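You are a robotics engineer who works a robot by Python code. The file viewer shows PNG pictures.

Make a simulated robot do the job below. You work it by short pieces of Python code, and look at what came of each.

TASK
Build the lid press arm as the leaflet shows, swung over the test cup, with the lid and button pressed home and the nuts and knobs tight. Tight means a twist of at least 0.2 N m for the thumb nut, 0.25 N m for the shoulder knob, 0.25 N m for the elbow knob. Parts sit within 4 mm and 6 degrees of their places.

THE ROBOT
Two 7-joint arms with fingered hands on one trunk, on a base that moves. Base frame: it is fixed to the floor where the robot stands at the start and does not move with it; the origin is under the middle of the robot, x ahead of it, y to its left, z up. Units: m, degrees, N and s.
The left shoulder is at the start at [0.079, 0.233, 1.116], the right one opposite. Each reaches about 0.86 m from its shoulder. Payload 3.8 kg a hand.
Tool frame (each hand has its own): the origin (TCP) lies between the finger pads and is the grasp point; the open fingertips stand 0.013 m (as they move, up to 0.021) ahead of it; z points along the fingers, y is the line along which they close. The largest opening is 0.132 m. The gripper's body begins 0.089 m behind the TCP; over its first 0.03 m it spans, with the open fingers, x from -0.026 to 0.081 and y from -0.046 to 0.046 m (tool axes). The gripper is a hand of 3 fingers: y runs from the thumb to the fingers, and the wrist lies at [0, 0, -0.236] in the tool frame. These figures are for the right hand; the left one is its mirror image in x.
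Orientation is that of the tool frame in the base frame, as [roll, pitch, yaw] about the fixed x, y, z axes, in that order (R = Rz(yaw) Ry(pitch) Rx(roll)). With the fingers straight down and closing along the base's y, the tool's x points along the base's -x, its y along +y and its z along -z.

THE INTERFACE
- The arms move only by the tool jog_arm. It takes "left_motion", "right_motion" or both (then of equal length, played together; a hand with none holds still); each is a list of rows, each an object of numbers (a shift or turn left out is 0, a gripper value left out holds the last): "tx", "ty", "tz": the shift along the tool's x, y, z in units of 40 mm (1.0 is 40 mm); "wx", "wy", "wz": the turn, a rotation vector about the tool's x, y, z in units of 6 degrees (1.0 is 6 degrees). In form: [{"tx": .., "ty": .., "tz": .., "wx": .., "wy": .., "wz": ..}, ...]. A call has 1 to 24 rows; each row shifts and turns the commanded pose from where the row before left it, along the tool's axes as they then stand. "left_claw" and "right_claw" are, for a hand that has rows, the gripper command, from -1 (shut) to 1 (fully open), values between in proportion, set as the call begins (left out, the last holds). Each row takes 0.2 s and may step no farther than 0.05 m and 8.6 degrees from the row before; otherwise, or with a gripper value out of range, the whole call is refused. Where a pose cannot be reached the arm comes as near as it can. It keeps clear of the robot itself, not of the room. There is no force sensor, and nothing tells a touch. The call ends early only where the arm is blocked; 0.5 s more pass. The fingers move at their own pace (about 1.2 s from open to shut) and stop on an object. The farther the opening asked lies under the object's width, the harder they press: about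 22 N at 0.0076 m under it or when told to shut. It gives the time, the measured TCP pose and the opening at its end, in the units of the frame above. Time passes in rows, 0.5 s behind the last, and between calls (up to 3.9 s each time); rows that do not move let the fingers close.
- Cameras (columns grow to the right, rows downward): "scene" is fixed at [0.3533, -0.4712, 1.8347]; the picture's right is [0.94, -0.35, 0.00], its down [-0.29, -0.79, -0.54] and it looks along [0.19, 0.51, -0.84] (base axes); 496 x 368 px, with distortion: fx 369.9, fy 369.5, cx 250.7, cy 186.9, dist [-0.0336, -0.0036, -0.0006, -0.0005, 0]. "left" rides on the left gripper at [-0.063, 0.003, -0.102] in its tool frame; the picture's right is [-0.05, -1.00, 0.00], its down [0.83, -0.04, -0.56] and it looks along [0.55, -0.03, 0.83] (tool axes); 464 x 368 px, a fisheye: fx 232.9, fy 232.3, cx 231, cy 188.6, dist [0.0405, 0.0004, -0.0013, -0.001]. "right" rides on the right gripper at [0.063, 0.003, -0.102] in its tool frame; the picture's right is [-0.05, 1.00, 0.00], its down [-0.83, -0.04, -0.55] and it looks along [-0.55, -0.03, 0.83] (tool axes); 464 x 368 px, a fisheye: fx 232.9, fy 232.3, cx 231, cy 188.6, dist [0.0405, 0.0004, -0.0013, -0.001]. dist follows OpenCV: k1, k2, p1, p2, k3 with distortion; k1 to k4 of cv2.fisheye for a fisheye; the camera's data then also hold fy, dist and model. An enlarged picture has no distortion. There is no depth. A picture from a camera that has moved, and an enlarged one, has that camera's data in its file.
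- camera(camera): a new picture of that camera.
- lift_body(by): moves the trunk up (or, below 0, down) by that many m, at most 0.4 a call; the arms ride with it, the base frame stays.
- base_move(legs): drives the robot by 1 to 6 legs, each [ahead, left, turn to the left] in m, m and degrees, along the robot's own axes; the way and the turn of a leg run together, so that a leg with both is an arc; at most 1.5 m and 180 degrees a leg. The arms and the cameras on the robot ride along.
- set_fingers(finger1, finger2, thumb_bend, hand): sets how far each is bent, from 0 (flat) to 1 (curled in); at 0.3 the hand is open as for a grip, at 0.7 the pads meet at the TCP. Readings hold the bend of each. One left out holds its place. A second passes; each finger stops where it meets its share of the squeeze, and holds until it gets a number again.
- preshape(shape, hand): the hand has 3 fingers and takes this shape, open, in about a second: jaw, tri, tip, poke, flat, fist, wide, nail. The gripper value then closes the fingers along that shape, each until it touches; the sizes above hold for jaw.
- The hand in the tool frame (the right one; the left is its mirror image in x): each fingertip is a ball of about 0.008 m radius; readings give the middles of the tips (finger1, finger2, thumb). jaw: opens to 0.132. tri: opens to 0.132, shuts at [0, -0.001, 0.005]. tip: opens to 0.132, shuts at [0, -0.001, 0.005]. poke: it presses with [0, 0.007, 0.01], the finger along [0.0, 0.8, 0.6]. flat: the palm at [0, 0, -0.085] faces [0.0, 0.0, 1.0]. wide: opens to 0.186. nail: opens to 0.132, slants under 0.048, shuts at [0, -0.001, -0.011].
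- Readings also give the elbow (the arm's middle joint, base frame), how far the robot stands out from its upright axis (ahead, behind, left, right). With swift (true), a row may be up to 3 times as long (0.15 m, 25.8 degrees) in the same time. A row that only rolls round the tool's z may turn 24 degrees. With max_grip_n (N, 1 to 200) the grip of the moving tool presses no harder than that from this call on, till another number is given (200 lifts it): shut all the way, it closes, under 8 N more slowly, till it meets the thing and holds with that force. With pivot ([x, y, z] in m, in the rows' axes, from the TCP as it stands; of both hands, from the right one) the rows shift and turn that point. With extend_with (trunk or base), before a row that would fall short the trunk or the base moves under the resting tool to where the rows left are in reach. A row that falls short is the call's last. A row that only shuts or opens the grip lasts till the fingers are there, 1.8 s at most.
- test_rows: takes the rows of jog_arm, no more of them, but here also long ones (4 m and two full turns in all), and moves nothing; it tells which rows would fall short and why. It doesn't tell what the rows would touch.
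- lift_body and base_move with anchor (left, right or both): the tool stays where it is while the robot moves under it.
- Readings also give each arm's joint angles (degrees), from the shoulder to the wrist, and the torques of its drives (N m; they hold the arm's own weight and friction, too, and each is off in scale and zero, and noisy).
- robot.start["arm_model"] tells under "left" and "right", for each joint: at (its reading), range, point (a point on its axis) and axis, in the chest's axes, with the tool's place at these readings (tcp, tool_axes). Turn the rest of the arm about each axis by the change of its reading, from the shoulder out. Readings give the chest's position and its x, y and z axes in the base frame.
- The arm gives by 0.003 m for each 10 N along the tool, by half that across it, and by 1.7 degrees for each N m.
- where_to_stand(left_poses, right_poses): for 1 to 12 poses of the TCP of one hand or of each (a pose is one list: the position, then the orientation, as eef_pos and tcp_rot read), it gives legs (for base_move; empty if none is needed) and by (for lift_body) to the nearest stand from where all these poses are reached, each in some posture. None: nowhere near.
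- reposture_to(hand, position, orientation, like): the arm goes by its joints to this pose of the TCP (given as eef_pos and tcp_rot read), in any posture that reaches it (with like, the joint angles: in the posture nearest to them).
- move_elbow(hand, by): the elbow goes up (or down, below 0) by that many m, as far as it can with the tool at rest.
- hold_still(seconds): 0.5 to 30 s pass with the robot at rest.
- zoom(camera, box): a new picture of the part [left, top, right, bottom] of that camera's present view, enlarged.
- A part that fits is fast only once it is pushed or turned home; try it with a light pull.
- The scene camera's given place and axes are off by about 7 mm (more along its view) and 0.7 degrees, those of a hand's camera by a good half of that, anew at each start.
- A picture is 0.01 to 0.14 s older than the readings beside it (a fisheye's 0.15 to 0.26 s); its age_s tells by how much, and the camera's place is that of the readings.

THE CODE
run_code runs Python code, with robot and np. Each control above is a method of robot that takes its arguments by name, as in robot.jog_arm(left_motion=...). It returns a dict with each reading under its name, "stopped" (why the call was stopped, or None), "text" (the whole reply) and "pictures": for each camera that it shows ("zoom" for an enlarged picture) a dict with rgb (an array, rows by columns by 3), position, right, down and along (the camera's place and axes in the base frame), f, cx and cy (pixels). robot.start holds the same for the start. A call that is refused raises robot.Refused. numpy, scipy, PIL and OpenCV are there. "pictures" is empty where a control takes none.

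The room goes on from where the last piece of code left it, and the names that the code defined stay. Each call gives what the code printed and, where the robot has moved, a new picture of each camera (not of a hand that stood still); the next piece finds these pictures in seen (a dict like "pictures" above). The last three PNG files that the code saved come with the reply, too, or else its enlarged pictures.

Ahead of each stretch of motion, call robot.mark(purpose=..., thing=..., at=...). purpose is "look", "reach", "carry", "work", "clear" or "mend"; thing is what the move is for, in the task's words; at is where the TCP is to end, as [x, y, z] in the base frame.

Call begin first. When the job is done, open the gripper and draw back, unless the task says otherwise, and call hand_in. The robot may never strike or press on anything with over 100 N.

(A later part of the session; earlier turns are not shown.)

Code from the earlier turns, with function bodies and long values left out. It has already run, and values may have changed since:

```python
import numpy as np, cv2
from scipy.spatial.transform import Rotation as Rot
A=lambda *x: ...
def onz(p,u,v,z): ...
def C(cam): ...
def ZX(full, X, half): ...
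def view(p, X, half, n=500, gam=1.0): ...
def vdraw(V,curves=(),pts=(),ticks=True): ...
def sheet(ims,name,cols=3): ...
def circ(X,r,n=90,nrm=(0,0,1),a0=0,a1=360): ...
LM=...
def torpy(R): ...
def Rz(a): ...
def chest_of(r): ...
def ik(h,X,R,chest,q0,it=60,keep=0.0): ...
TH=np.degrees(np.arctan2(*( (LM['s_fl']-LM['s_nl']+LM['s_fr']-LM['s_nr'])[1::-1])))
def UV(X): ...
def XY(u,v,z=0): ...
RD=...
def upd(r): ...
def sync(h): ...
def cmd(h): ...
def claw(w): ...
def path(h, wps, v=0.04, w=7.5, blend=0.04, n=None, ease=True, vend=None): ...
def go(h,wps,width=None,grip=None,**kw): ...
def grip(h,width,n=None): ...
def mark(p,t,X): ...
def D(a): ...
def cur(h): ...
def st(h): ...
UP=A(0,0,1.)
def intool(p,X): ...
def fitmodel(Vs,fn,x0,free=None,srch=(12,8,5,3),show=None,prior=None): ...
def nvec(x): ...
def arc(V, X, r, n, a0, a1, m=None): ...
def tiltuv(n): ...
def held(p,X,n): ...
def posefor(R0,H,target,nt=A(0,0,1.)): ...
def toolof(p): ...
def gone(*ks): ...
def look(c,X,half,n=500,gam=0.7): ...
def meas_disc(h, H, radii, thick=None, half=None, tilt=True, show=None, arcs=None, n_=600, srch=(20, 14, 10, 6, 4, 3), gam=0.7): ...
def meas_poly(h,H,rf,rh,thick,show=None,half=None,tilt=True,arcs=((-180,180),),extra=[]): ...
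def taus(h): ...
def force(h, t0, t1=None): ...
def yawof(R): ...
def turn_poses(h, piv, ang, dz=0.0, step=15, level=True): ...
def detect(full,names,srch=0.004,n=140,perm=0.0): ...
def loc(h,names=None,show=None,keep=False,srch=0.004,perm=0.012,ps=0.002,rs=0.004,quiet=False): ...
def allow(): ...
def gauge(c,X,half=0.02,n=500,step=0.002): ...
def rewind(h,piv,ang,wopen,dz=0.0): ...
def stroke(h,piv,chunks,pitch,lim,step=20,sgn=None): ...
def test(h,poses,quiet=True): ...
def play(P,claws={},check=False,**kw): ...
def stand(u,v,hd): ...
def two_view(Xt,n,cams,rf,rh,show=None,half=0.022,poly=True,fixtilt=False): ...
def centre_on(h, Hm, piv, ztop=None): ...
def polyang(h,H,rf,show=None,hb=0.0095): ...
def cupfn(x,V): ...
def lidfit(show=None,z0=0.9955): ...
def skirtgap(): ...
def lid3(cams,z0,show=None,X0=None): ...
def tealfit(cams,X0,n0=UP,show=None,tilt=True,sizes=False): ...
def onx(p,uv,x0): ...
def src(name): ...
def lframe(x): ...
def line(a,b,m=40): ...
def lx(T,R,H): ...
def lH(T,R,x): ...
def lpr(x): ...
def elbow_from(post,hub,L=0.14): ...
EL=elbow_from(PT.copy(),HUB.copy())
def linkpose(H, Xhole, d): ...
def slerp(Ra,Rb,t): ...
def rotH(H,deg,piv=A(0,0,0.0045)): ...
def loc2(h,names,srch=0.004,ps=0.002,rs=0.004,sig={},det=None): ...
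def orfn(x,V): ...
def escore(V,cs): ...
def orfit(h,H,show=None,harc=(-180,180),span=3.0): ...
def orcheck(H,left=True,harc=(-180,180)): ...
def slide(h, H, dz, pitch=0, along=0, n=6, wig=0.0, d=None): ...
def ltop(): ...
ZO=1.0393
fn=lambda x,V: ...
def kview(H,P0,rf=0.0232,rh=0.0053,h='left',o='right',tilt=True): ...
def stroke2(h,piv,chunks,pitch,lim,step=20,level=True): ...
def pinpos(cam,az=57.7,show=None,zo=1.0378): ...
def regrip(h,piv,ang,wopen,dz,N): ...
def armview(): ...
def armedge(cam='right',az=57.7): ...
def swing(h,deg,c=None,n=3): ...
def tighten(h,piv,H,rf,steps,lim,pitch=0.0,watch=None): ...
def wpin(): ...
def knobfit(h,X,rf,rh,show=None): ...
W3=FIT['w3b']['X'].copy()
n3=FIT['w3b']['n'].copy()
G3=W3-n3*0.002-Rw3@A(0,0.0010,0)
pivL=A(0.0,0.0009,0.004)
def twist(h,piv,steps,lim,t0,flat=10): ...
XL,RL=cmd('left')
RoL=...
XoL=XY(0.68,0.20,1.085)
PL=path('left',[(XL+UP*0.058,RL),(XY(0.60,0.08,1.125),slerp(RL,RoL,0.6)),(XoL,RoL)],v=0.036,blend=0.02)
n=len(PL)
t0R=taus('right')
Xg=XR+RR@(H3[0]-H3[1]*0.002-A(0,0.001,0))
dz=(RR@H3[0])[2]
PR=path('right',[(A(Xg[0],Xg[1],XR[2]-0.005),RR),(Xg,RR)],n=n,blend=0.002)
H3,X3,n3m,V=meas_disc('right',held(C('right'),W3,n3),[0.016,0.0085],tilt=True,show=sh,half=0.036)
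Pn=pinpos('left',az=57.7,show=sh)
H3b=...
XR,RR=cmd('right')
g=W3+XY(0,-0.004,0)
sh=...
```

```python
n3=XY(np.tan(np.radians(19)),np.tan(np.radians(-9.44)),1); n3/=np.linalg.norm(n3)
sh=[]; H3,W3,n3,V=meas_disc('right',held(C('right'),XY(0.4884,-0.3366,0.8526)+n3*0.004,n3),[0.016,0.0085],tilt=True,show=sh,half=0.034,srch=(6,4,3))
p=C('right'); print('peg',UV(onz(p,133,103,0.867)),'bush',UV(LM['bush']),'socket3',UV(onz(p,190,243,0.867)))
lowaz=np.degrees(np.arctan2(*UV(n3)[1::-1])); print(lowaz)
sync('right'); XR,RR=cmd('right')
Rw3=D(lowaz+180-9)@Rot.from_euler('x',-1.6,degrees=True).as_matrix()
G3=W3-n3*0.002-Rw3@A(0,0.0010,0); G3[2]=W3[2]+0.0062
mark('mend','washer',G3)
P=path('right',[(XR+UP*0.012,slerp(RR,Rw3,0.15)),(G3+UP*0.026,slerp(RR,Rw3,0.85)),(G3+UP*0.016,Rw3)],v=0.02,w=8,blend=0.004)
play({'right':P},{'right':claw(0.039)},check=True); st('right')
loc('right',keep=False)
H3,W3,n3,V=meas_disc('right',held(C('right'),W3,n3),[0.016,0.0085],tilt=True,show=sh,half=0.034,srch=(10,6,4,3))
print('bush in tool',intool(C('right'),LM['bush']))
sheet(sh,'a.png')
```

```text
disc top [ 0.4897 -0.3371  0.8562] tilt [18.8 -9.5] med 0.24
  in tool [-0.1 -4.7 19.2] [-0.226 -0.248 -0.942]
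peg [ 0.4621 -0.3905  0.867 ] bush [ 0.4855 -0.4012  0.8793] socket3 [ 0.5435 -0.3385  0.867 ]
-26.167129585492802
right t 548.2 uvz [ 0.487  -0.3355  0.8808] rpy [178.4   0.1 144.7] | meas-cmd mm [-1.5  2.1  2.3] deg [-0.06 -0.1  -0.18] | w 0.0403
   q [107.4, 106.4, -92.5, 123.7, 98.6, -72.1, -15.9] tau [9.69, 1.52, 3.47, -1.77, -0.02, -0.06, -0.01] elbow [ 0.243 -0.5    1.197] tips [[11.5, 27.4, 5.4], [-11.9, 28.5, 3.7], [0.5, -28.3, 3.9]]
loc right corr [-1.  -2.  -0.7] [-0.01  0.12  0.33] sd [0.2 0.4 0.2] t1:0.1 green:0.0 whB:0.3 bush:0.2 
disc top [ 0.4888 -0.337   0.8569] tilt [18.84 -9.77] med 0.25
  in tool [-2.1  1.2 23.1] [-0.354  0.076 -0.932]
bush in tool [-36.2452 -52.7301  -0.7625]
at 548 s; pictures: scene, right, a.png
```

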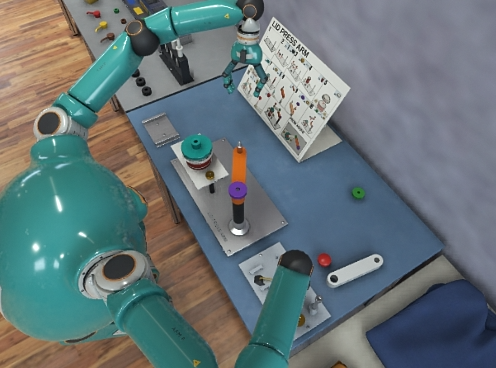

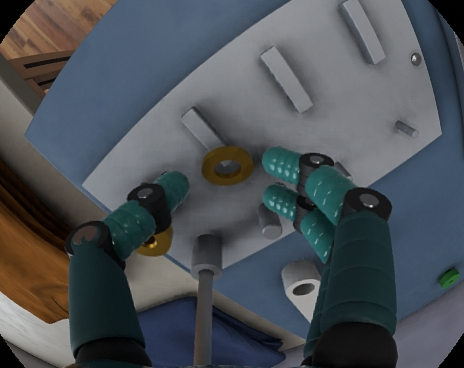

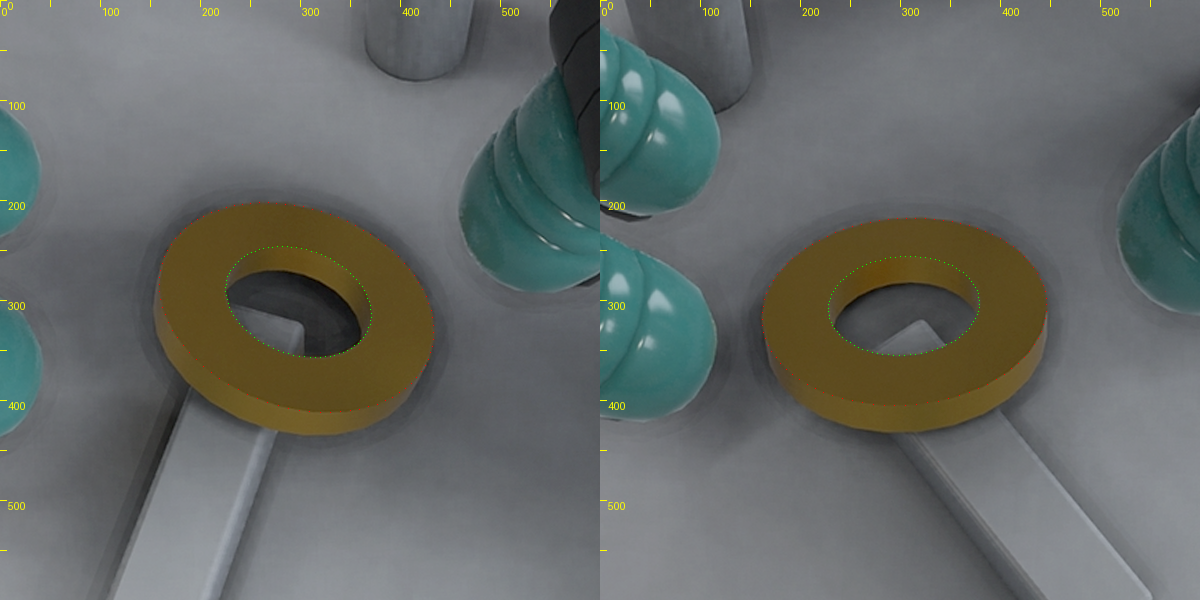

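```python
sync('right'); XR,RR=cmd('right'); t0R=taus('right')
Xg=XR+RR@(H3[0]-H3[1]*0.002-A(0.0005,0.001,0)); Xg[2]=XR[2]-0.0175
go('right',[(A(Xg[0],Xg[1],XR[2]-0.005),RR),(Xg,RR)],v=0.008,blend=0.002); F=force('right',t0R); print(F)
sh=[]
H3,W3,n3,V=meas_disc('right',held(C('right'),W3,n3),[0.016,0.0085],tilt=True,show=sh,half=0.034,srch=(14,10,6,4,3))
if F[0][2]<3.5:
    XR,RR=cmd('right'); play({'right':[(XR-UP*0.0013,RR)]}); print(force('right',t0R))
    H3,W3,n3,V=meas_disc('right',H3,[0.016,0.0085],tilt=True,half=0.034,srch=(10,6,4,3))
play({'right':[cmd('right')]},{'right':-1},max_grip_n=7); st('right'); print(force('right',t0R))
H3b,X3,n3m,V=meas_disc('right',H3,[0.016,0.0085],tilt=True,show=sh,half=0.03,arcs={0:[(-45,35),(135,200)]},srch=(12,8,6,4,3))
sheet(sh,'a.png')
```

```text
(array([ 0.7, -0.7,  0.6]), -0.02)
disc top [ 0.4892 -0.3368  0.8578] tilt [18.74 -9.74] med 0.25
  in tool [0.6 0.3 5.7] [-0.353  0.078 -0.932]
(array([-0.6, -1.4,  4.2]), 0.05)
disc top [ 0.4903 -0.3367  0.8578] tilt [18.72 -9.6 ] med 0.25
  in tool [0.6 0.4 6.3] [-0.353  0.077 -0.933]
right t 551.6 uvz [ 0.4904 -0.337   0.8644] rpy [178.7   0.2 144.6] | meas-cmd mm [2.4 0.8 3.2] deg [-0.24 -0.   -0.44] | w 0.0215
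   q [105.5, 104.8, -93.3, 122.9, 96.8, -69.9, -15.3] tau [8.58, 2.05, 2.55, -1.12, 0.01, 0.3, -0.08] elbow [ 0.25  -0.495  1.192] tips [[11.4, 19.3, 4.8], [-11.8, 14.3, 6.4], [0.2, -23.3, 4.3]]
(array([-0.8, -0.9,  4.3]), -0.07)
disc top [ 0.4906 -0.336   0.8583] tilt [20.33 -7.51] med 0.26
  in tool [0.5 0.7 6.2] [-0.355  0.122 -0.927]
at 552 s; pictures: scene, right, a.png
```

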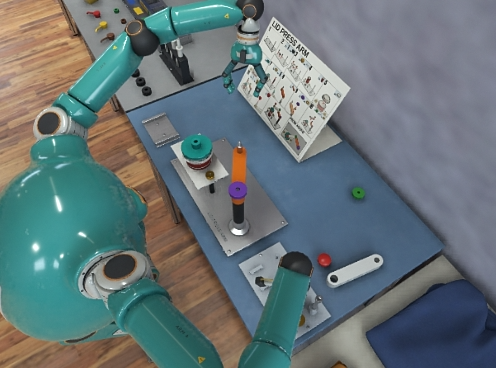

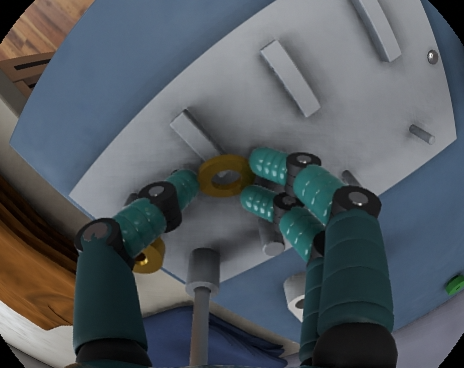

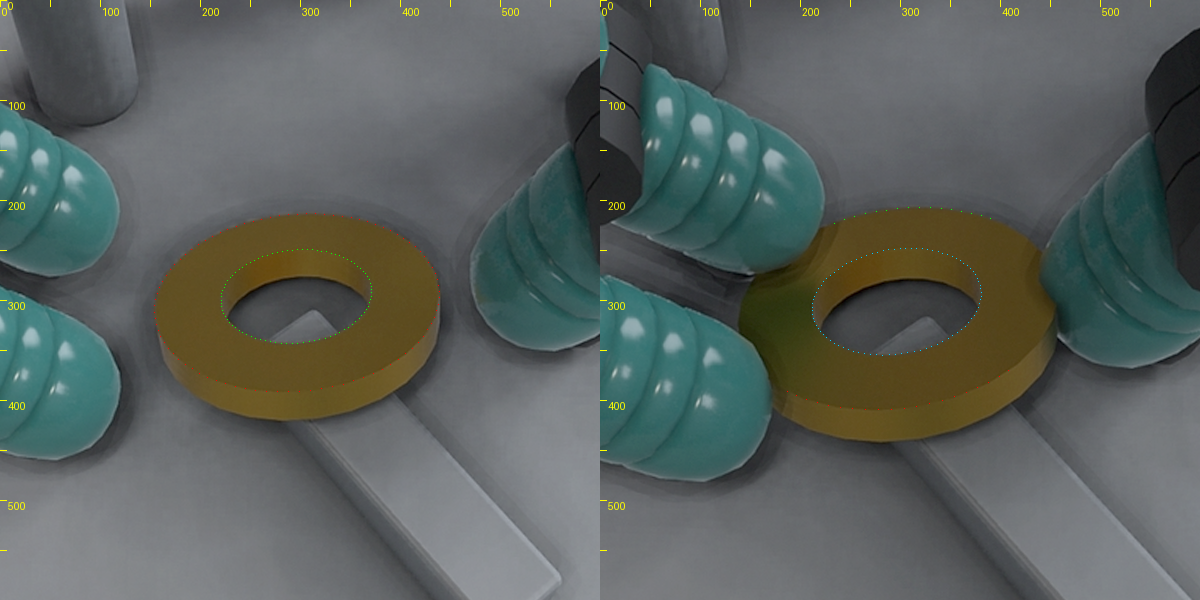

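```python
XR,RR=cmd('right')
mark('carry','washer',A(EL[0],EL[1],1.05))
go('right',[(XR+UP*0.018,RR)],n=4); st('right'); sh=[]
H3c,X3,n3m,V=meas_disc('right',H3b,[0.016,0.0085],tilt=True,show=sh,half=0.03,arcs={0:[(-45,35),(135,200)]},srch=(14,10,6,4,3))
sheet(sh,'a.png')
```

```text
right t 552.7 uvz [ 0.4908 -0.3367  0.8795] rpy [178.4   0.1 144.6] | meas-cmd mm [2.8 1.  0.3] deg [ 0.05 -0.09 -0.37] | w 0.0187
   q [106.6, 105.9, -91.8, 123.1, 98.5, -72.0, -16.0] tau [10.43, 1.7, 3.89, -1.67, 0.05, -0.02, -0.09] elbow [ 0.243 -0.498  1.196] tips [[12.4, 16.8, 3.9], [-12.1, 12.3, 5.6], [-0.7, -20.2, 4.3]]
disc top [ 0.4903 -0.3349  0.8751] tilt [ 19.33 -11.7 ] med 0.83
  in tool [1.4 1.1 4.4] [-0.377  0.058 -0.924]
at 553 s; pictures: scene, right, a.png
```

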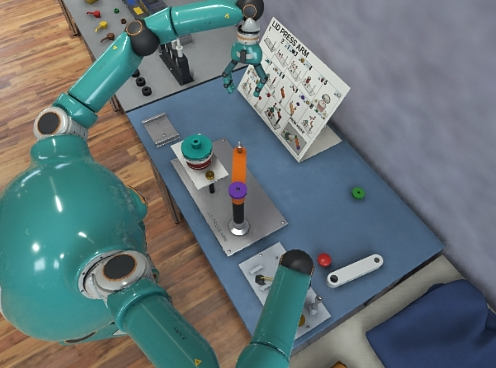

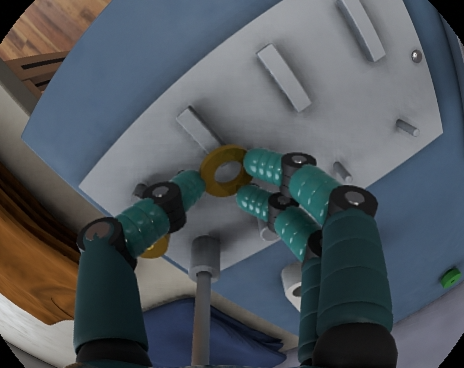

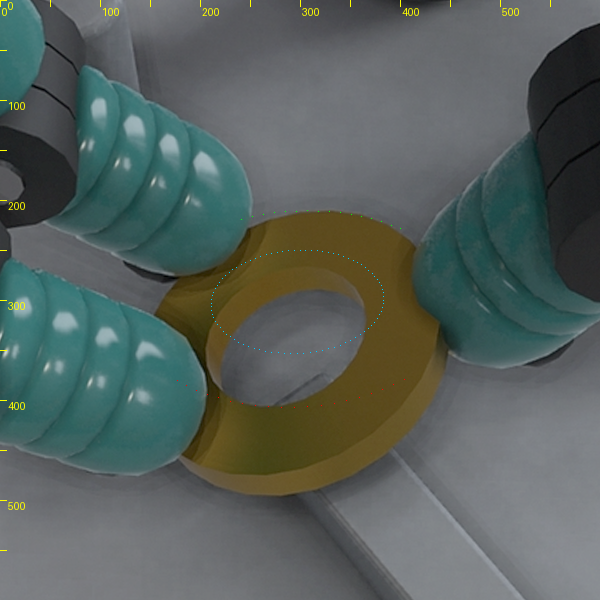

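```python
def washfit(h,H0,show=None,dns=(-0.25,0,0.25)):
    p=C(h); T,R=toolof(p); X=T+R@H0[0]; V=view(ZX(p,X,0.035),X,0.03,n=600,gam=0.7)
    def fn(x,V):
        n=nvec(x); return [arc(V,x[:3],0.016,n,-30,40),arc(V,x[:3],0.016,n,140,200),arc(V,x[:3],0.0085,n,-180,180),arc(V,x[:3]-n*0.004,0.016,n,-30,50),arc(V,x[:3]-n*0.004,0.0085,n,130,230)]
    best=None
    for a in dns:
        for b in dns:
            for dz in (-0.002,0.002):
                n=R@(H0[1]+A(a,b,0)); x,m=fitmodel([V],fn,[*(X-UP*dz),n[0]/n[2],n[1]/n[2]],srch=(25,14,8,4,3)); s=escore(V,fn(x,V))
                if best is None or s>best[0]: best=(s,x,m)
    s,x,m=best; n=nvec(x); H=held(p,x[:3],n)
    if show is not None: show.append(vdraw(V,fn(x,V)))
    print('washer top',UV(x[:3]),'tilt',tiltuv(n),'med %.2f'%m,'in tool',(H[0]*1000).round(1),H[1].round(3)); return H,x[:3],n
sh=[]; H3d,X3,n3m=washfit('right',(A(0.001,0.002,0.007),A(-0.25,0.35,-0.9)),sh)
for t in RD['right_fingertips']:
    d=A(t)-H3d[0]; hgt=d@H3d[1]; print('above top %.1f radial %.1f'%(hgt*1000,np.linalg.norm(d-hgt*H3d[1])*1000))
sh.append(look('left',X3,0.04,n=600)['rgb']); sh.append(look('scene',X3,0.04,n=600)['rgb'])
sheet(sh,'a.png')
```

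```text
washer top [ 0.4898 -0.3329  0.8711] tilt [17.04 11.12] med 0.24 in tool [3.1 2.3 8.5] [-0.129  0.344 -0.93 ]
above top 8.0 radial 15.9
above top 8.0 radial 16.5
above top -3.4 radial 23.0
at 553 s; pictures: a.png
```

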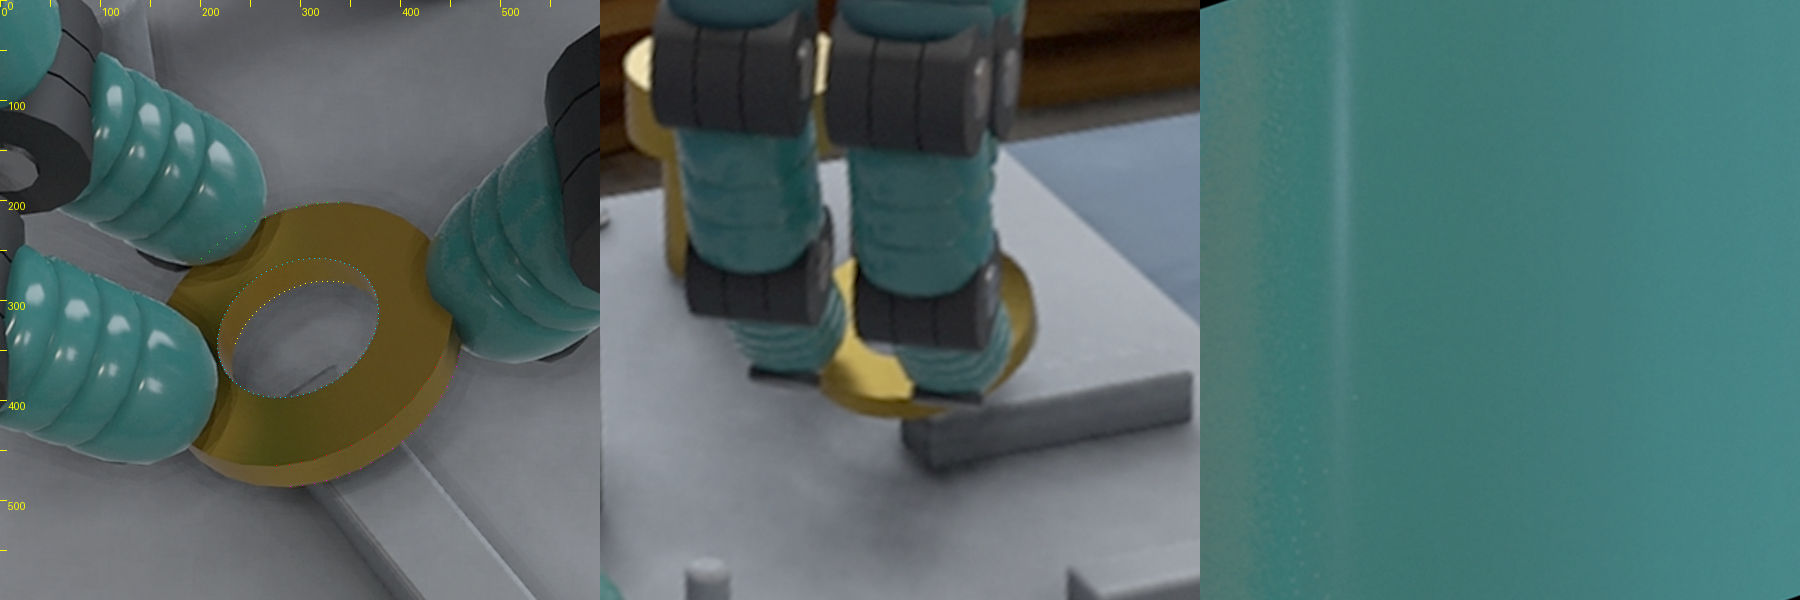

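```python
upd(robot.hold_still(seconds=1.5)); st('right')
sh=[]; H3e,X3,n3m=washfit('right',H3d,sh,dns=(0,)); sheet(sh,'a.png')
```

```text
right t 554.2 uvz [ 0.4909 -0.3365  0.8792] rpy [178.4   0.  144.6] | meas-cmd mm [2.9 1.2 0. ] deg [ 0.06 -0.07 -0.35] | w 0.0187
   q [106.5, 105.9, -91.8, 123.1, 98.5, -72.0, -16.0] tau [10.15, 2.15, 3.44, -1.55, 0.01, 0.04, 0.0] elbow [ 0.245 -0.499  1.197] tips [[12.4, 16.8, 3.9], [-12.1, 12.3, 5.6], [-0.7, -20.2, 4.3]]
washer top [ 0.4899 -0.3327  0.8707] tilt [17.74 10.71] med 0.25 in tool [3.  2.2 8.5] [-0.143  0.345 -0.928]
at 554 s; pictures: scene, a.png
```

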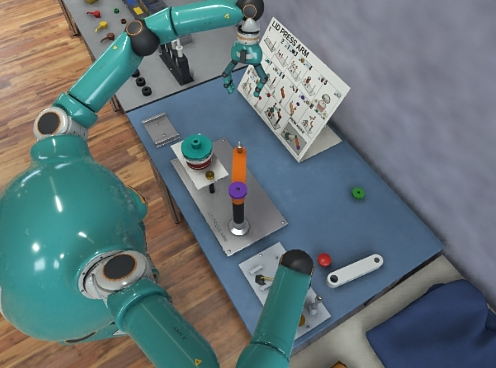

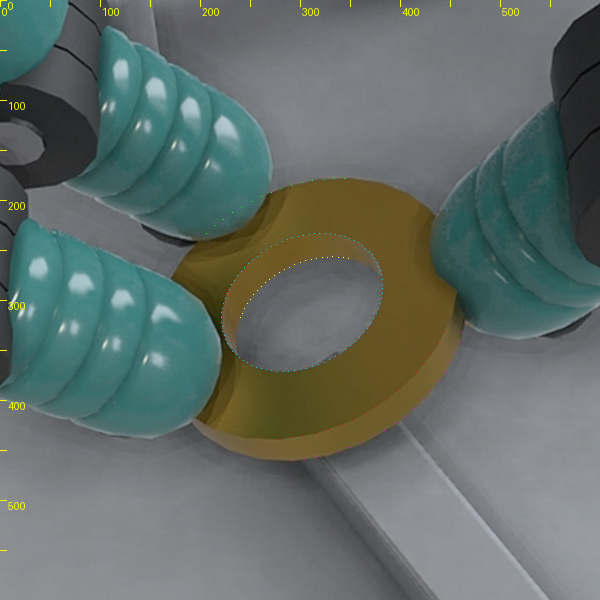

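```python
Hw=H3e; sync('right'); XR,RR=cmd('right')
PIN=A(Pn[0],Pn[1],ZO+0.0436); print(UV(PIN))
Xt,Rt=posefor(Rz(10)@RR,Hw,PIN+UP*0.013); print(torpy(Rz(-TH)@Rt))
wR=[(XR+UP*0.11+XY(0,0.01,0),slerp(RR,Rt,0.2)),(XY(0.53,-0.17,1.13),slerp(RR,Rt,0.65)),(Xt+UP*0.028,Rt),(Xt,Rt)]
PR=path('right',wR,v=0.034,blend=0.05)
for a in PR: print(UV(a[0]).round(3))
mark('carry','washer',Xt)
play({'right':PR},check=True); st('right')
loc('right',keep=False); loc('left',keep=False); sh=[]
Hw,Xw,nw=washfit('right',Hw,sh,dns=(0,))
print((UV(Xw-PIN)*1000).round(1))
V=look('left',PIN,0.04,n=600); sh.append(vdraw(V,[circ(PIN,0.003),circ(Xw,0.016,nrm=nw)]))
sheet(sh,'a.png')
```

```text
[0.5683 0.0355 1.0829]
[159.6221   8.2033 153.2742]
[ 0.491 -0.336  0.888]
[ 0.491 -0.333  0.913]
[ 0.491 -0.33   0.947]
[ 0.493 -0.321  0.979]
[ 0.497 -0.304  1.008]
[ 0.503 -0.28   1.031]
[ 0.509 -0.255  1.053]
[ 0.515 -0.23   1.076]
[ 0.521 -0.206  1.098]
[ 0.528 -0.178  1.117]
[ 0.534 -0.147  1.128]
[ 0.541 -0.114  1.13 ]
[ 0.547 -0.081  1.131]
[ 0.553 -0.047  1.131]
[ 0.559 -0.014  1.131]
[0.566 0.019 1.131]
[0.568 0.03  1.112]
[0.568 0.03  1.103]
right t 558.1 uvz [0.5673 0.0287 1.1042] rpy [159.8   8.2 153.3] | meas-cmd mm [-0.5 -1.4  0.8] deg [-0.15  0.03  0.03] | w 0.0179
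   q [137.4, 58.2, -78.0, 106.1, 107.5, -77.9, 15.8] tau [17.78, 1.81, 3.28, -3.93, -0.3, 0.4, -0.04] elbow [ 0.425 -0.314  1.283] tips [[11.6, 15.6, 4.2], [-11.3, 12.5, 6.4], [-0.9, -20.8, 3.9]]
loc right corr [-0.5  1.3  2.7] [-0.04  0.03 -0.05] sd [0.3 0.3 0.2] s_fl:0.1 s_nr:0.2 s_fr:0.4 green:0.1 whB:0.1 stR:0.1 
loc left corr [-0.3 -0.5 -0.2] [0.06 0.1  0.01] sd [0.3 0.2 0.2] s_nl:0.2 s_fl:0.2 t1:0.1 green:0.1 whS:0.0 bush:0.1 stR:0.1 hub:0.0 
washer top [0.5667 0.0345 1.0987] tilt [-2.64 -1.02] med 0.24 in tool [3.3 1.2 8.7] [-0.11   0.308 -0.945]
[-1.7 -1.  15.8]
at 558 s; pictures: scene, right, a.png
```

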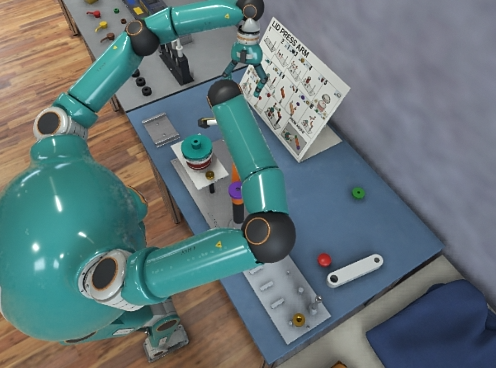

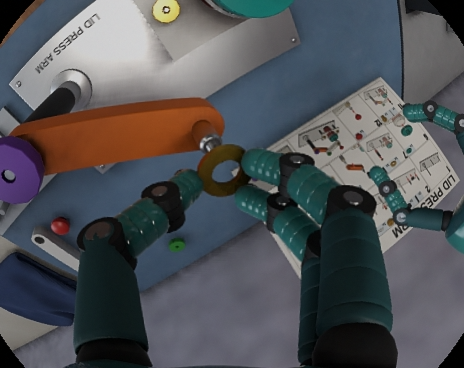

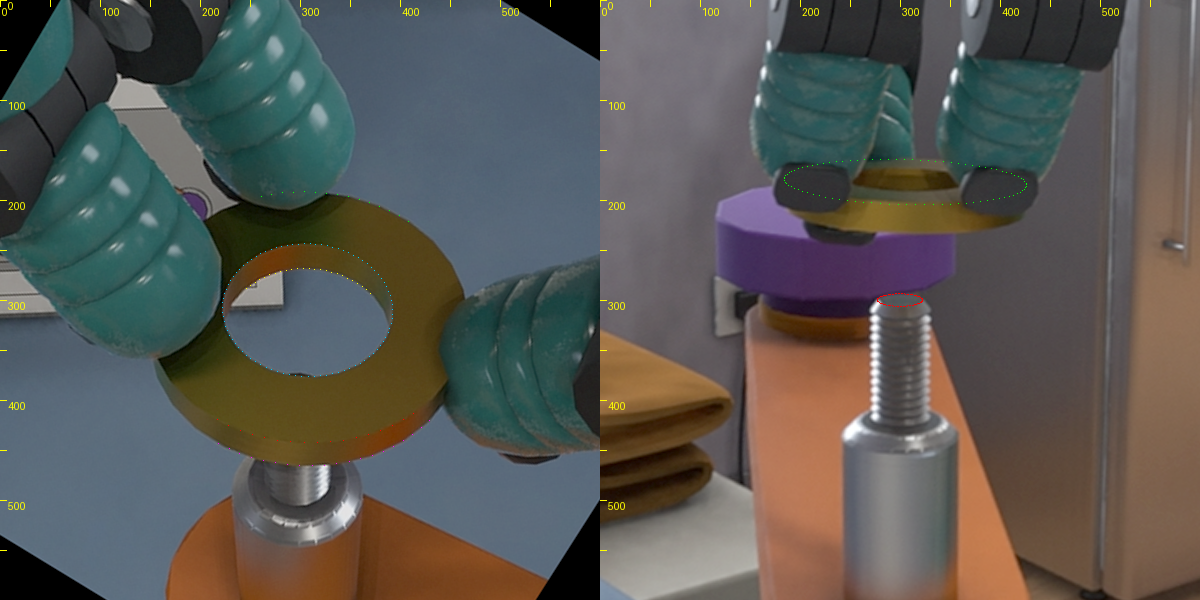

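```python
sync('right'); X,R=cmd('right'); t0R=taus('right')
Xt,Rt=posefor(R,Hw,A(PIN[0],PIN[1],1.0725))
go('right',[(Xt+UP*0.018,Rt),(Xt,Rt)],v=0.01,blend=0.004); st('right'); print(force('right',t0R))
loc('right',keep=False); loc('left',keep=False,quiet=True); sh=[]
Hw,Xw,nw=washfit('right',Hw,sh,dns=(0,))
print((UV(Xw-PIN)*1000).round(1))
V=look('left',PIN-UP*0.015,0.04,n=600); sh.append(vdraw(V,[circ(PIN,0.003),circ(Xw,0.016,nrm=nw)]))
sheet(sh,'a.png')
```

```text
right t 559.4 uvz [0.5676 0.0297 1.0766] rpy [161.6   6.2 153.4] | meas-cmd mm [-1.2 -1.3 -4.1] deg [ 0.3  -0.03 -0.1 ] | w 0.0179
   q [134.7, 56.9, -78.8, 106.0, 107.0, -77.2, 15.8] tau [18.04, 1.97, 3.35, -3.26, -0.31, 0.36, 0.02] elbow [ 0.43  -0.313  1.269] tips [[11.6, 15.6, 4.2], [-11.3, 12.5, 6.4], [-0.9, -20.8, 3.9]]
(array([ 0.4, -0.1, -0.1]), 0.08)
loc right corr [ 0.5  1.5 -1. ] [ 0.01 -0.07  0.05] sd [0.3 0.3 0.2] s_fl:0.1 s_nr:0.1 green:0.1 whB:0.1 stR:0.0 
washer top [0.5672 0.0343 1.0683] tilt [-0.38 -0.41] med 0.30 in tool [3.3 1.2 8.8] [-0.105  0.304 -0.947]
[ -1.1  -1.2 -14.6]
at 560 s; pictures: scene, right, a.png
```

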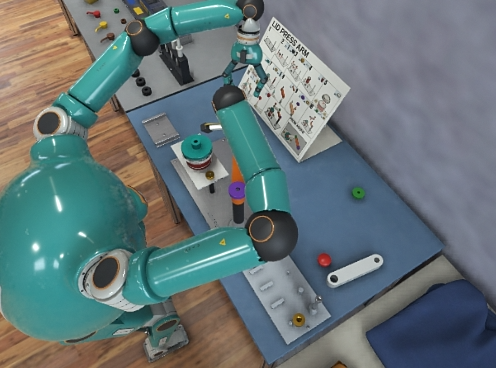

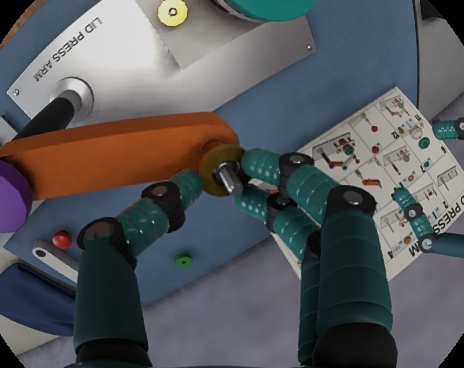

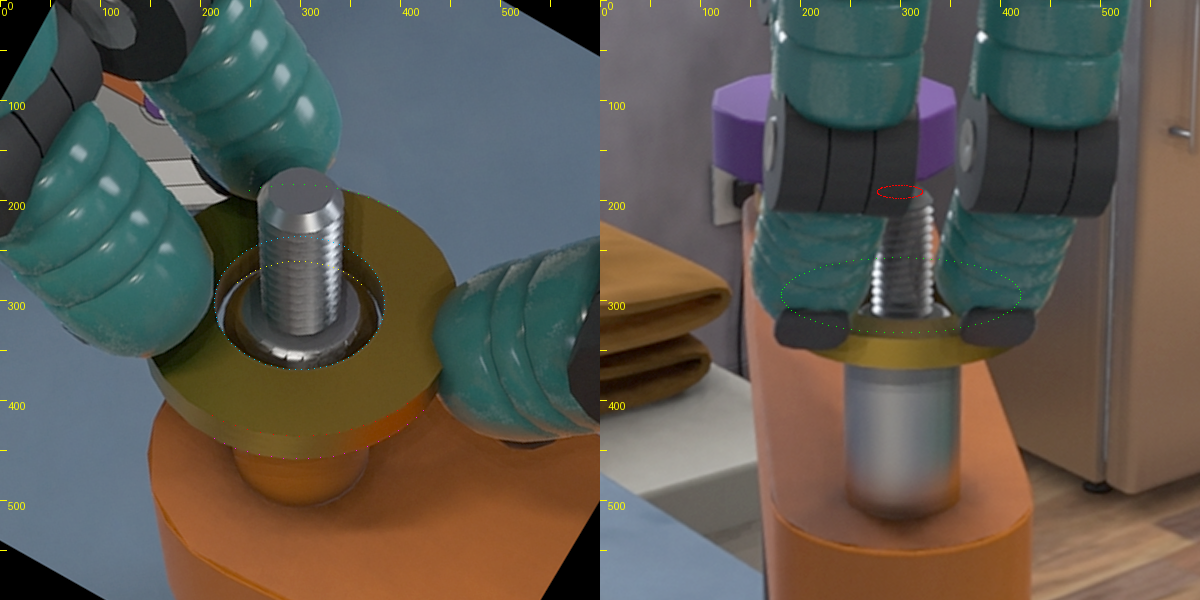

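```python
X,R=cmd('right'); dd=XY(0.001,0.0007,0)
play({'right':[(X+dd-UP*0.001*k,R) for k in (0.5,2.5,5,7.5)]}); print(force('right',t0R))
sh=[look('left',PIN-UP*0.022,0.04,n=600)['rgb']]
mark('clear','washer',X+UP*0.05)
grip('right',0.05,10)
sh.append(look('left',PIN-UP*0.022,0.04,n=600)['rgb']); sh.append(look('right',PIN-UP*0.03,0.035,n=600)['rgb'])
sheet(sh,'a.png')
```

```text
(array([ 1.1,  0.2, -1.1]), 0.03)
at 562 s; pictures: scene, right, a.png
```

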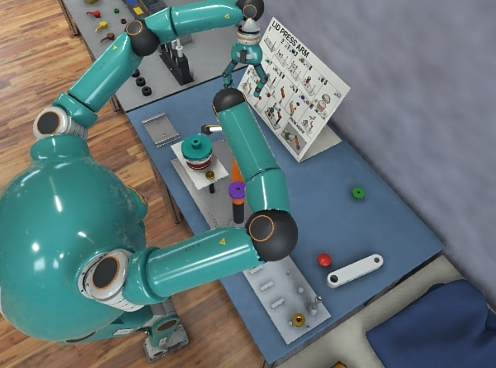

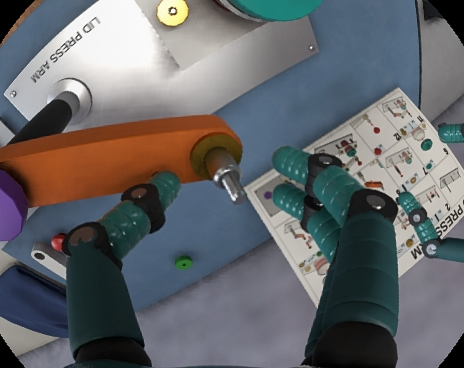

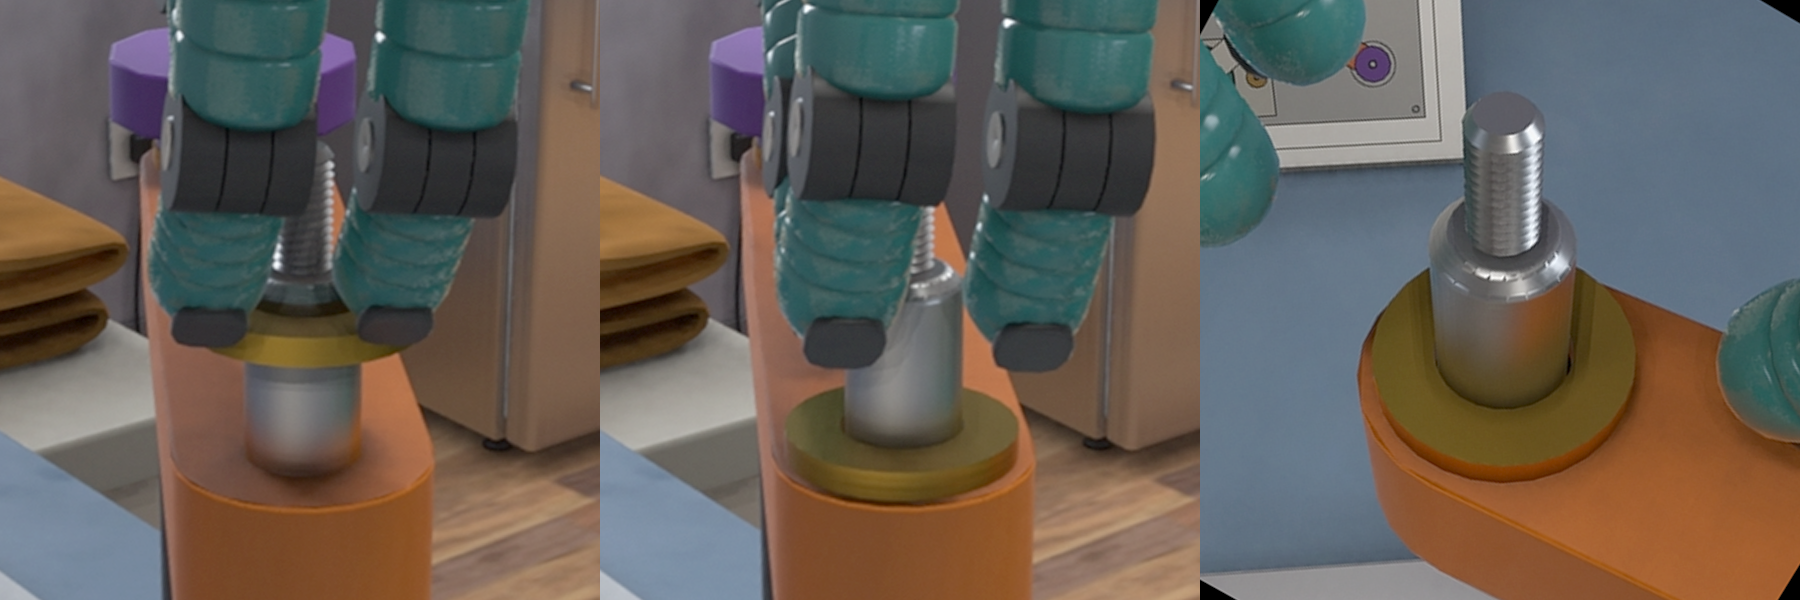

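```python
WS=LM['whS'].copy(); WB=LM['whB'].copy(); dW=WB-WS; dW[2]=0; print(np.linalg.norm(dW)); dW/=np.linalg.norm(dW); azW=np.degrees(np.arctan2(*UV(dW)[1::-1])); print(azW)
Rg=D(azW)@Rot.from_euler('x',-1.2,degrees=True).as_matrix(); GW=WS+dW*0.058; GW[2]=0.858
XR,RR=cmd('right')
wR=[(XR+UP*0.05,slerp(RR,Rg,0.15)),(XY(0.66,-0.12,1.10),slerp(RR,Rg,0.7)),(GW+UP*0.11+XY(0,0.02,0),Rg),(GW+UP*0.03,Rg)]
PR=path('right',wR,v=0.04,blend=0.04)
for a in PR: print(UV(a[0]).round(3))
print(test('right',PR+[(GW,Rg)]))
ch=chest_of(RD); qR=RD['right_joint angles']
print(ik('right',GW,Rg,ch,qR))
for yw in (100,130,160,190): print(yw,ik('right',LM['green'],D(yw),ch,qR)[:2])
print(UV(RD['chest position']),RD['robot x, y, heading'],RD['stands out'])
```

```text
0.1401198538109191
171.82414595259047
[0.57  0.032 1.083]
[0.571 0.03  1.111]
[0.588 0.001 1.119]
[ 0.607 -0.031  1.114]
[ 0.626 -0.063  1.109]
[ 0.645 -0.095  1.103]
[ 0.66  -0.128  1.093]
[ 0.67  -0.161  1.077]
[ 0.678 -0.193  1.058]
[ 0.686 -0.225  1.04 ]
[ 0.693 -0.257  1.022]
[ 0.701 -0.289  1.003]
[ 0.709 -0.321  0.985]
[ 0.715 -0.348  0.959]
[ 0.716 -0.362  0.925]
[ 0.716 -0.369  0.897]
[ 0.716 -0.371  0.888]
True
(array([104.5495,  67.7603, -89.66  ,  56.3555, 105.9708, -79.2288, -72.089 ]), np.float64(0.00012424341422223855), array([ 0.4886, -0.3119,  1.1406]))
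100 (array([110.8852,  34.4089, -93.836 ,  26.6   , 110.4318, -77.4399,   4.4995]), np.float64(0.0755281049125483))
130 (array([110.6493,  34.4068, -92.684 ,  26.6   , 109.1521, -77.7408, -25.3812]), np.float64(0.07535394116654323))
160 (array([110.2004,  22.5807, -89.2373,   2.    , 107.0645, -83.8632, -67.407 ]), np.float64(0.07955016306268091))
190 (array([110.1113,  25.3062, -90.1196,   7.6585, 108.1429, -81.3633, -94.712 ]), np.float64(0.07628856020383569))
[0.1246 0.0401 1.1071] [0.0821, 0.0578, 10.7] [0.684, 0.28, 0.392, 0.411]
at 562 s; pictures: scene
```

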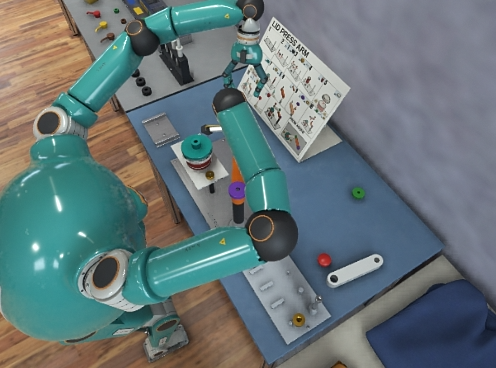

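```python
mark('reach','white forearm',GW)
play({'right':PR},{'right':claw(0.054)}); st('right')
loc('right',keep=False)
p=C('right'); print('small',intool(p,WS),'big',intool(p,WB))
code='''
RS,RB=0.0081,0.0112
def whfn(x,V):
    X,d,e,n=lframe(x); B=X+d*0.14
    if V['tag']=='hole': return [arc(V,X,RS,n,*V.get('arc',(-180,180))),arc(V,X,0.0178,n,110,250)]
    if V['tag']=='big': return [arc(V,B,RB,n,*V.get('arc',(-180,180)))]
    return [line(X+d*0.09+e*0.0178,X+d*0.125+e*0.0178),line(X+d*0.09-e*0.0178,X+d*0.125-e*0.0178)]
def whfit(h,H,show=None,harc=(-180,180),span=2.0,barc=(-180,180)):
    T,R=cur(h); x=lx(T,R,H); X,d,e,n=lframe(x)
    V1=look(h,X,0.028,n=600); V2=look(h,X+d*0.14,0.024,n=600); V3=look(h,X+d*0.108,0.032,n=600)
    V1['tag']='hole';V2['tag']='big';V3['tag']='side'; V1['arc']=harc; V2['arc']=barc; Vs=[V1,V2,V3]
    best=None
    for a in np.arange(-span,span+.01,1.0):
        xs=lx(T,R,rotH(H,a)); xs,m=fitmodel(Vs,whfn,xs,srch=(22,14,8,5,3)); s=sum(escore(V,whfn(xs,V)) for V in Vs)
        if best is None or s>best[0]: best=(s,xs,m)
    s,x,m=best
    if show is not None: show+= [vdraw(V,whfn(x,V)) for V in Vs]
    lpr(x); H=lH(T,R,x)
    print('  in tool',(H[0]*1000).round(1),H[1].round(4),H[2].round(4),'med %.2f'%m,'score %.0f'%s); return H,x
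'''
exec(code); open('lib12.py','a').write(code)
T,R=cur('right'); sh=[]
HW,xw=whfit('right',lH(T,R,A(*WS,0,0,np.radians(azW+TH))),sh,span=0)
sheet(sh,'a.png')
```

```text
right t 566.1 uvz [ 0.7165 -0.3701  0.8829] rpy [178.5   0.  172.1] | meas-cmd mm [ 0.3  1.2 -5.1] deg [ 0.33 -0.05  0.26] | w 0.0517
   q [105.1, 68.6, -85.5, 56.4, 103.9, -83.2, -72.1] tau [20.77, 4.02, 3.4, -1.21, -0.13, 0.12, -0.01] elbow [ 0.419 -0.398  1.144] tips [[11.2, 35.3, 4.7], [-12.2, 33.8, 6.4], [-0.4, -35.6, 5.0]]
loc right corr [-0.6 -0.9  0.9] [-0.11  0.06 -0.01] sd [0.3 0.2 0.4] green:0.1 whB:0.1 whS:0.1 
small [-58.4589  -0.7629  20.2501] big [81.6596 -0.1671 20.3816]
link: hole [ 0.7737 -0.3795  0.8635] tilt [0.76 0.53] az 171.81 end [ 0.6351 -0.3596  0.8652]
  in tool [-58.5  -0.8  20.1] [-0.0112  0.0356 -0.9993] [ 0.9999  0.0048 -0.011 ] med 0.37 score 123
at 566 s; pictures: scene, right, a.png
```

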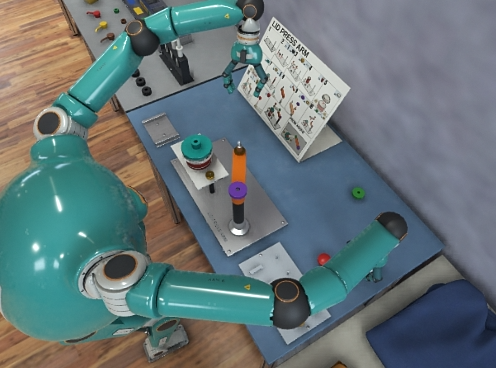

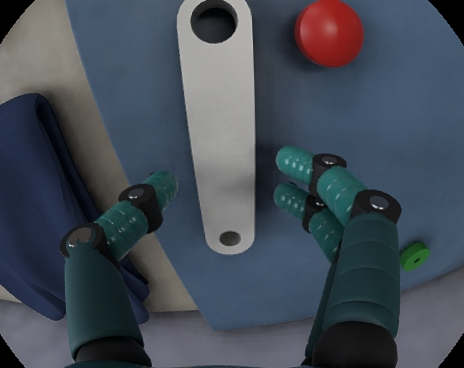

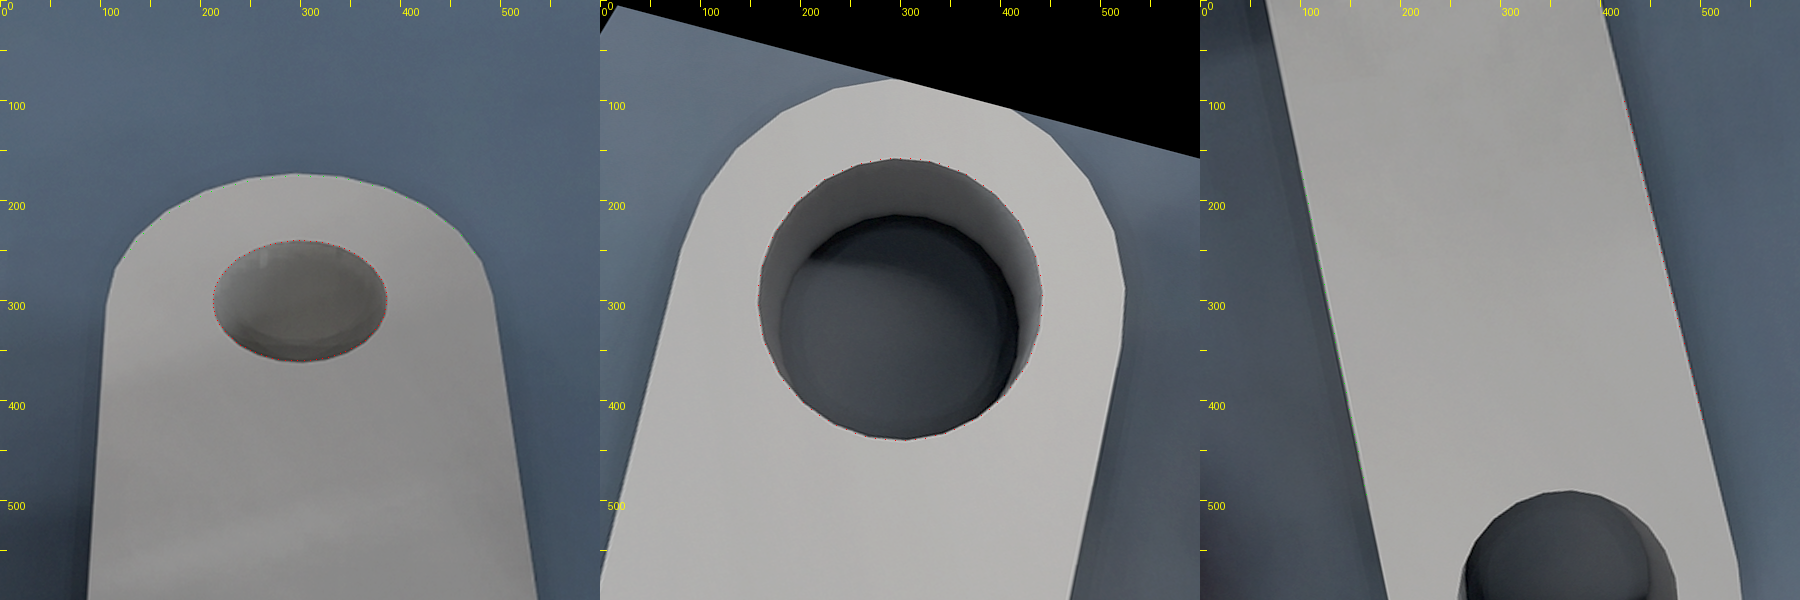

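```python
code='''
RS,RB=0.0081,0.01135
def whfn(x,V):
    X,d,e,n=lframe(x); B=X+d*0.14
    if V['tag']=='hole': return [arc(V,X,RS,n,*V.get('arc',(-180,180))),arc(V,X,0.0179,n,110,250)]
    if V['tag']=='big': return [arc(V,B,RB,n,*V.get('arc',(-180,180)))]
    return [line(X+d*0.09+e*0.018,X+d*0.125+e*0.018),line(X+d*0.09-e*0.018,X+d*0.125-e*0.018)]
'''
exec(code); open('lib12.py','a').write(code)
sync('right'); X,R=cmd('right')
GW=WS+dW*0.061; GW[2]=0.8585
mark('reach','white forearm',GW)
go('right',[(GW+UP*0.012,Rg),(GW,Rg)],v=0.012,blend=0.004); st('right')
play({'right':[cmd('right')]},{'right':-1},max_grip_n=18); st('right')
loc('right',keep=False); gone('whS','whB')
T,R=cur('right'); sh=[]
HW,xw=whfit('right',lH(T,R,A(*WS,0,0,np.radians(azW+TH))),sh,span=0)
sheet(sh,'a.png')
```

```text
right t 567.2 uvz [ 0.7137 -0.3687  0.8581] rpy [178.6   0.  171.6] | meas-cmd mm [ 0.4  2.1 -0.4] deg [ 0.17 -0.08 -0.2 ] | w 0.0517
   q [103.9, 68.4, -88.2, 57.5, 105.1, -79.5, -71.2] tau [19.29, 4.27, 2.88, -1.88, 0.02, 0.04, 0.0] elbow [ 0.419 -0.399  1.136] tips [[11.2, 35.3, 4.7], [-12.2, 33.8, 6.4], [-0.4, -35.6, 5.0]]
right t 568.5 uvz [ 0.7155 -0.3707  0.8575] rpy [178.7  -0.  171.6] | meas-cmd mm [ 2.2  0.1 -1. ] deg [ 0.15  0.01 -0.24] | w 0.0305
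   q [103.8, 68.2, -88.1, 57.2, 105.1, -79.6, -71.4] tau [20.95, 3.7, 3.38, -2.06, 0.05, 0.0, -0.02] elbow [ 0.417 -0.4    1.137] tips [[12.7, 24.0, 5.0], [-12.1, 24.8, 4.5], [0.1, -24.4, 4.1]]
loc right corr [-1.7 -0.8 -0.4] [ 0.06 -0.03  0.14] sd [0.3 0.2 0.3] green:0.1 whB:0.1 whS:0.2 
link: hole [ 0.7734 -0.3794  0.8639] tilt [0.05 0.07] az 171.92 end [ 0.6348 -0.3597  0.864 ]
  in tool [-60.    0.7  -6.8] [-0.0005  0.0259 -0.9997] [ 1.     -0.0034 -0.0006] med 0.27 score 123
at 569 s; pictures: scene, right, a.png
```

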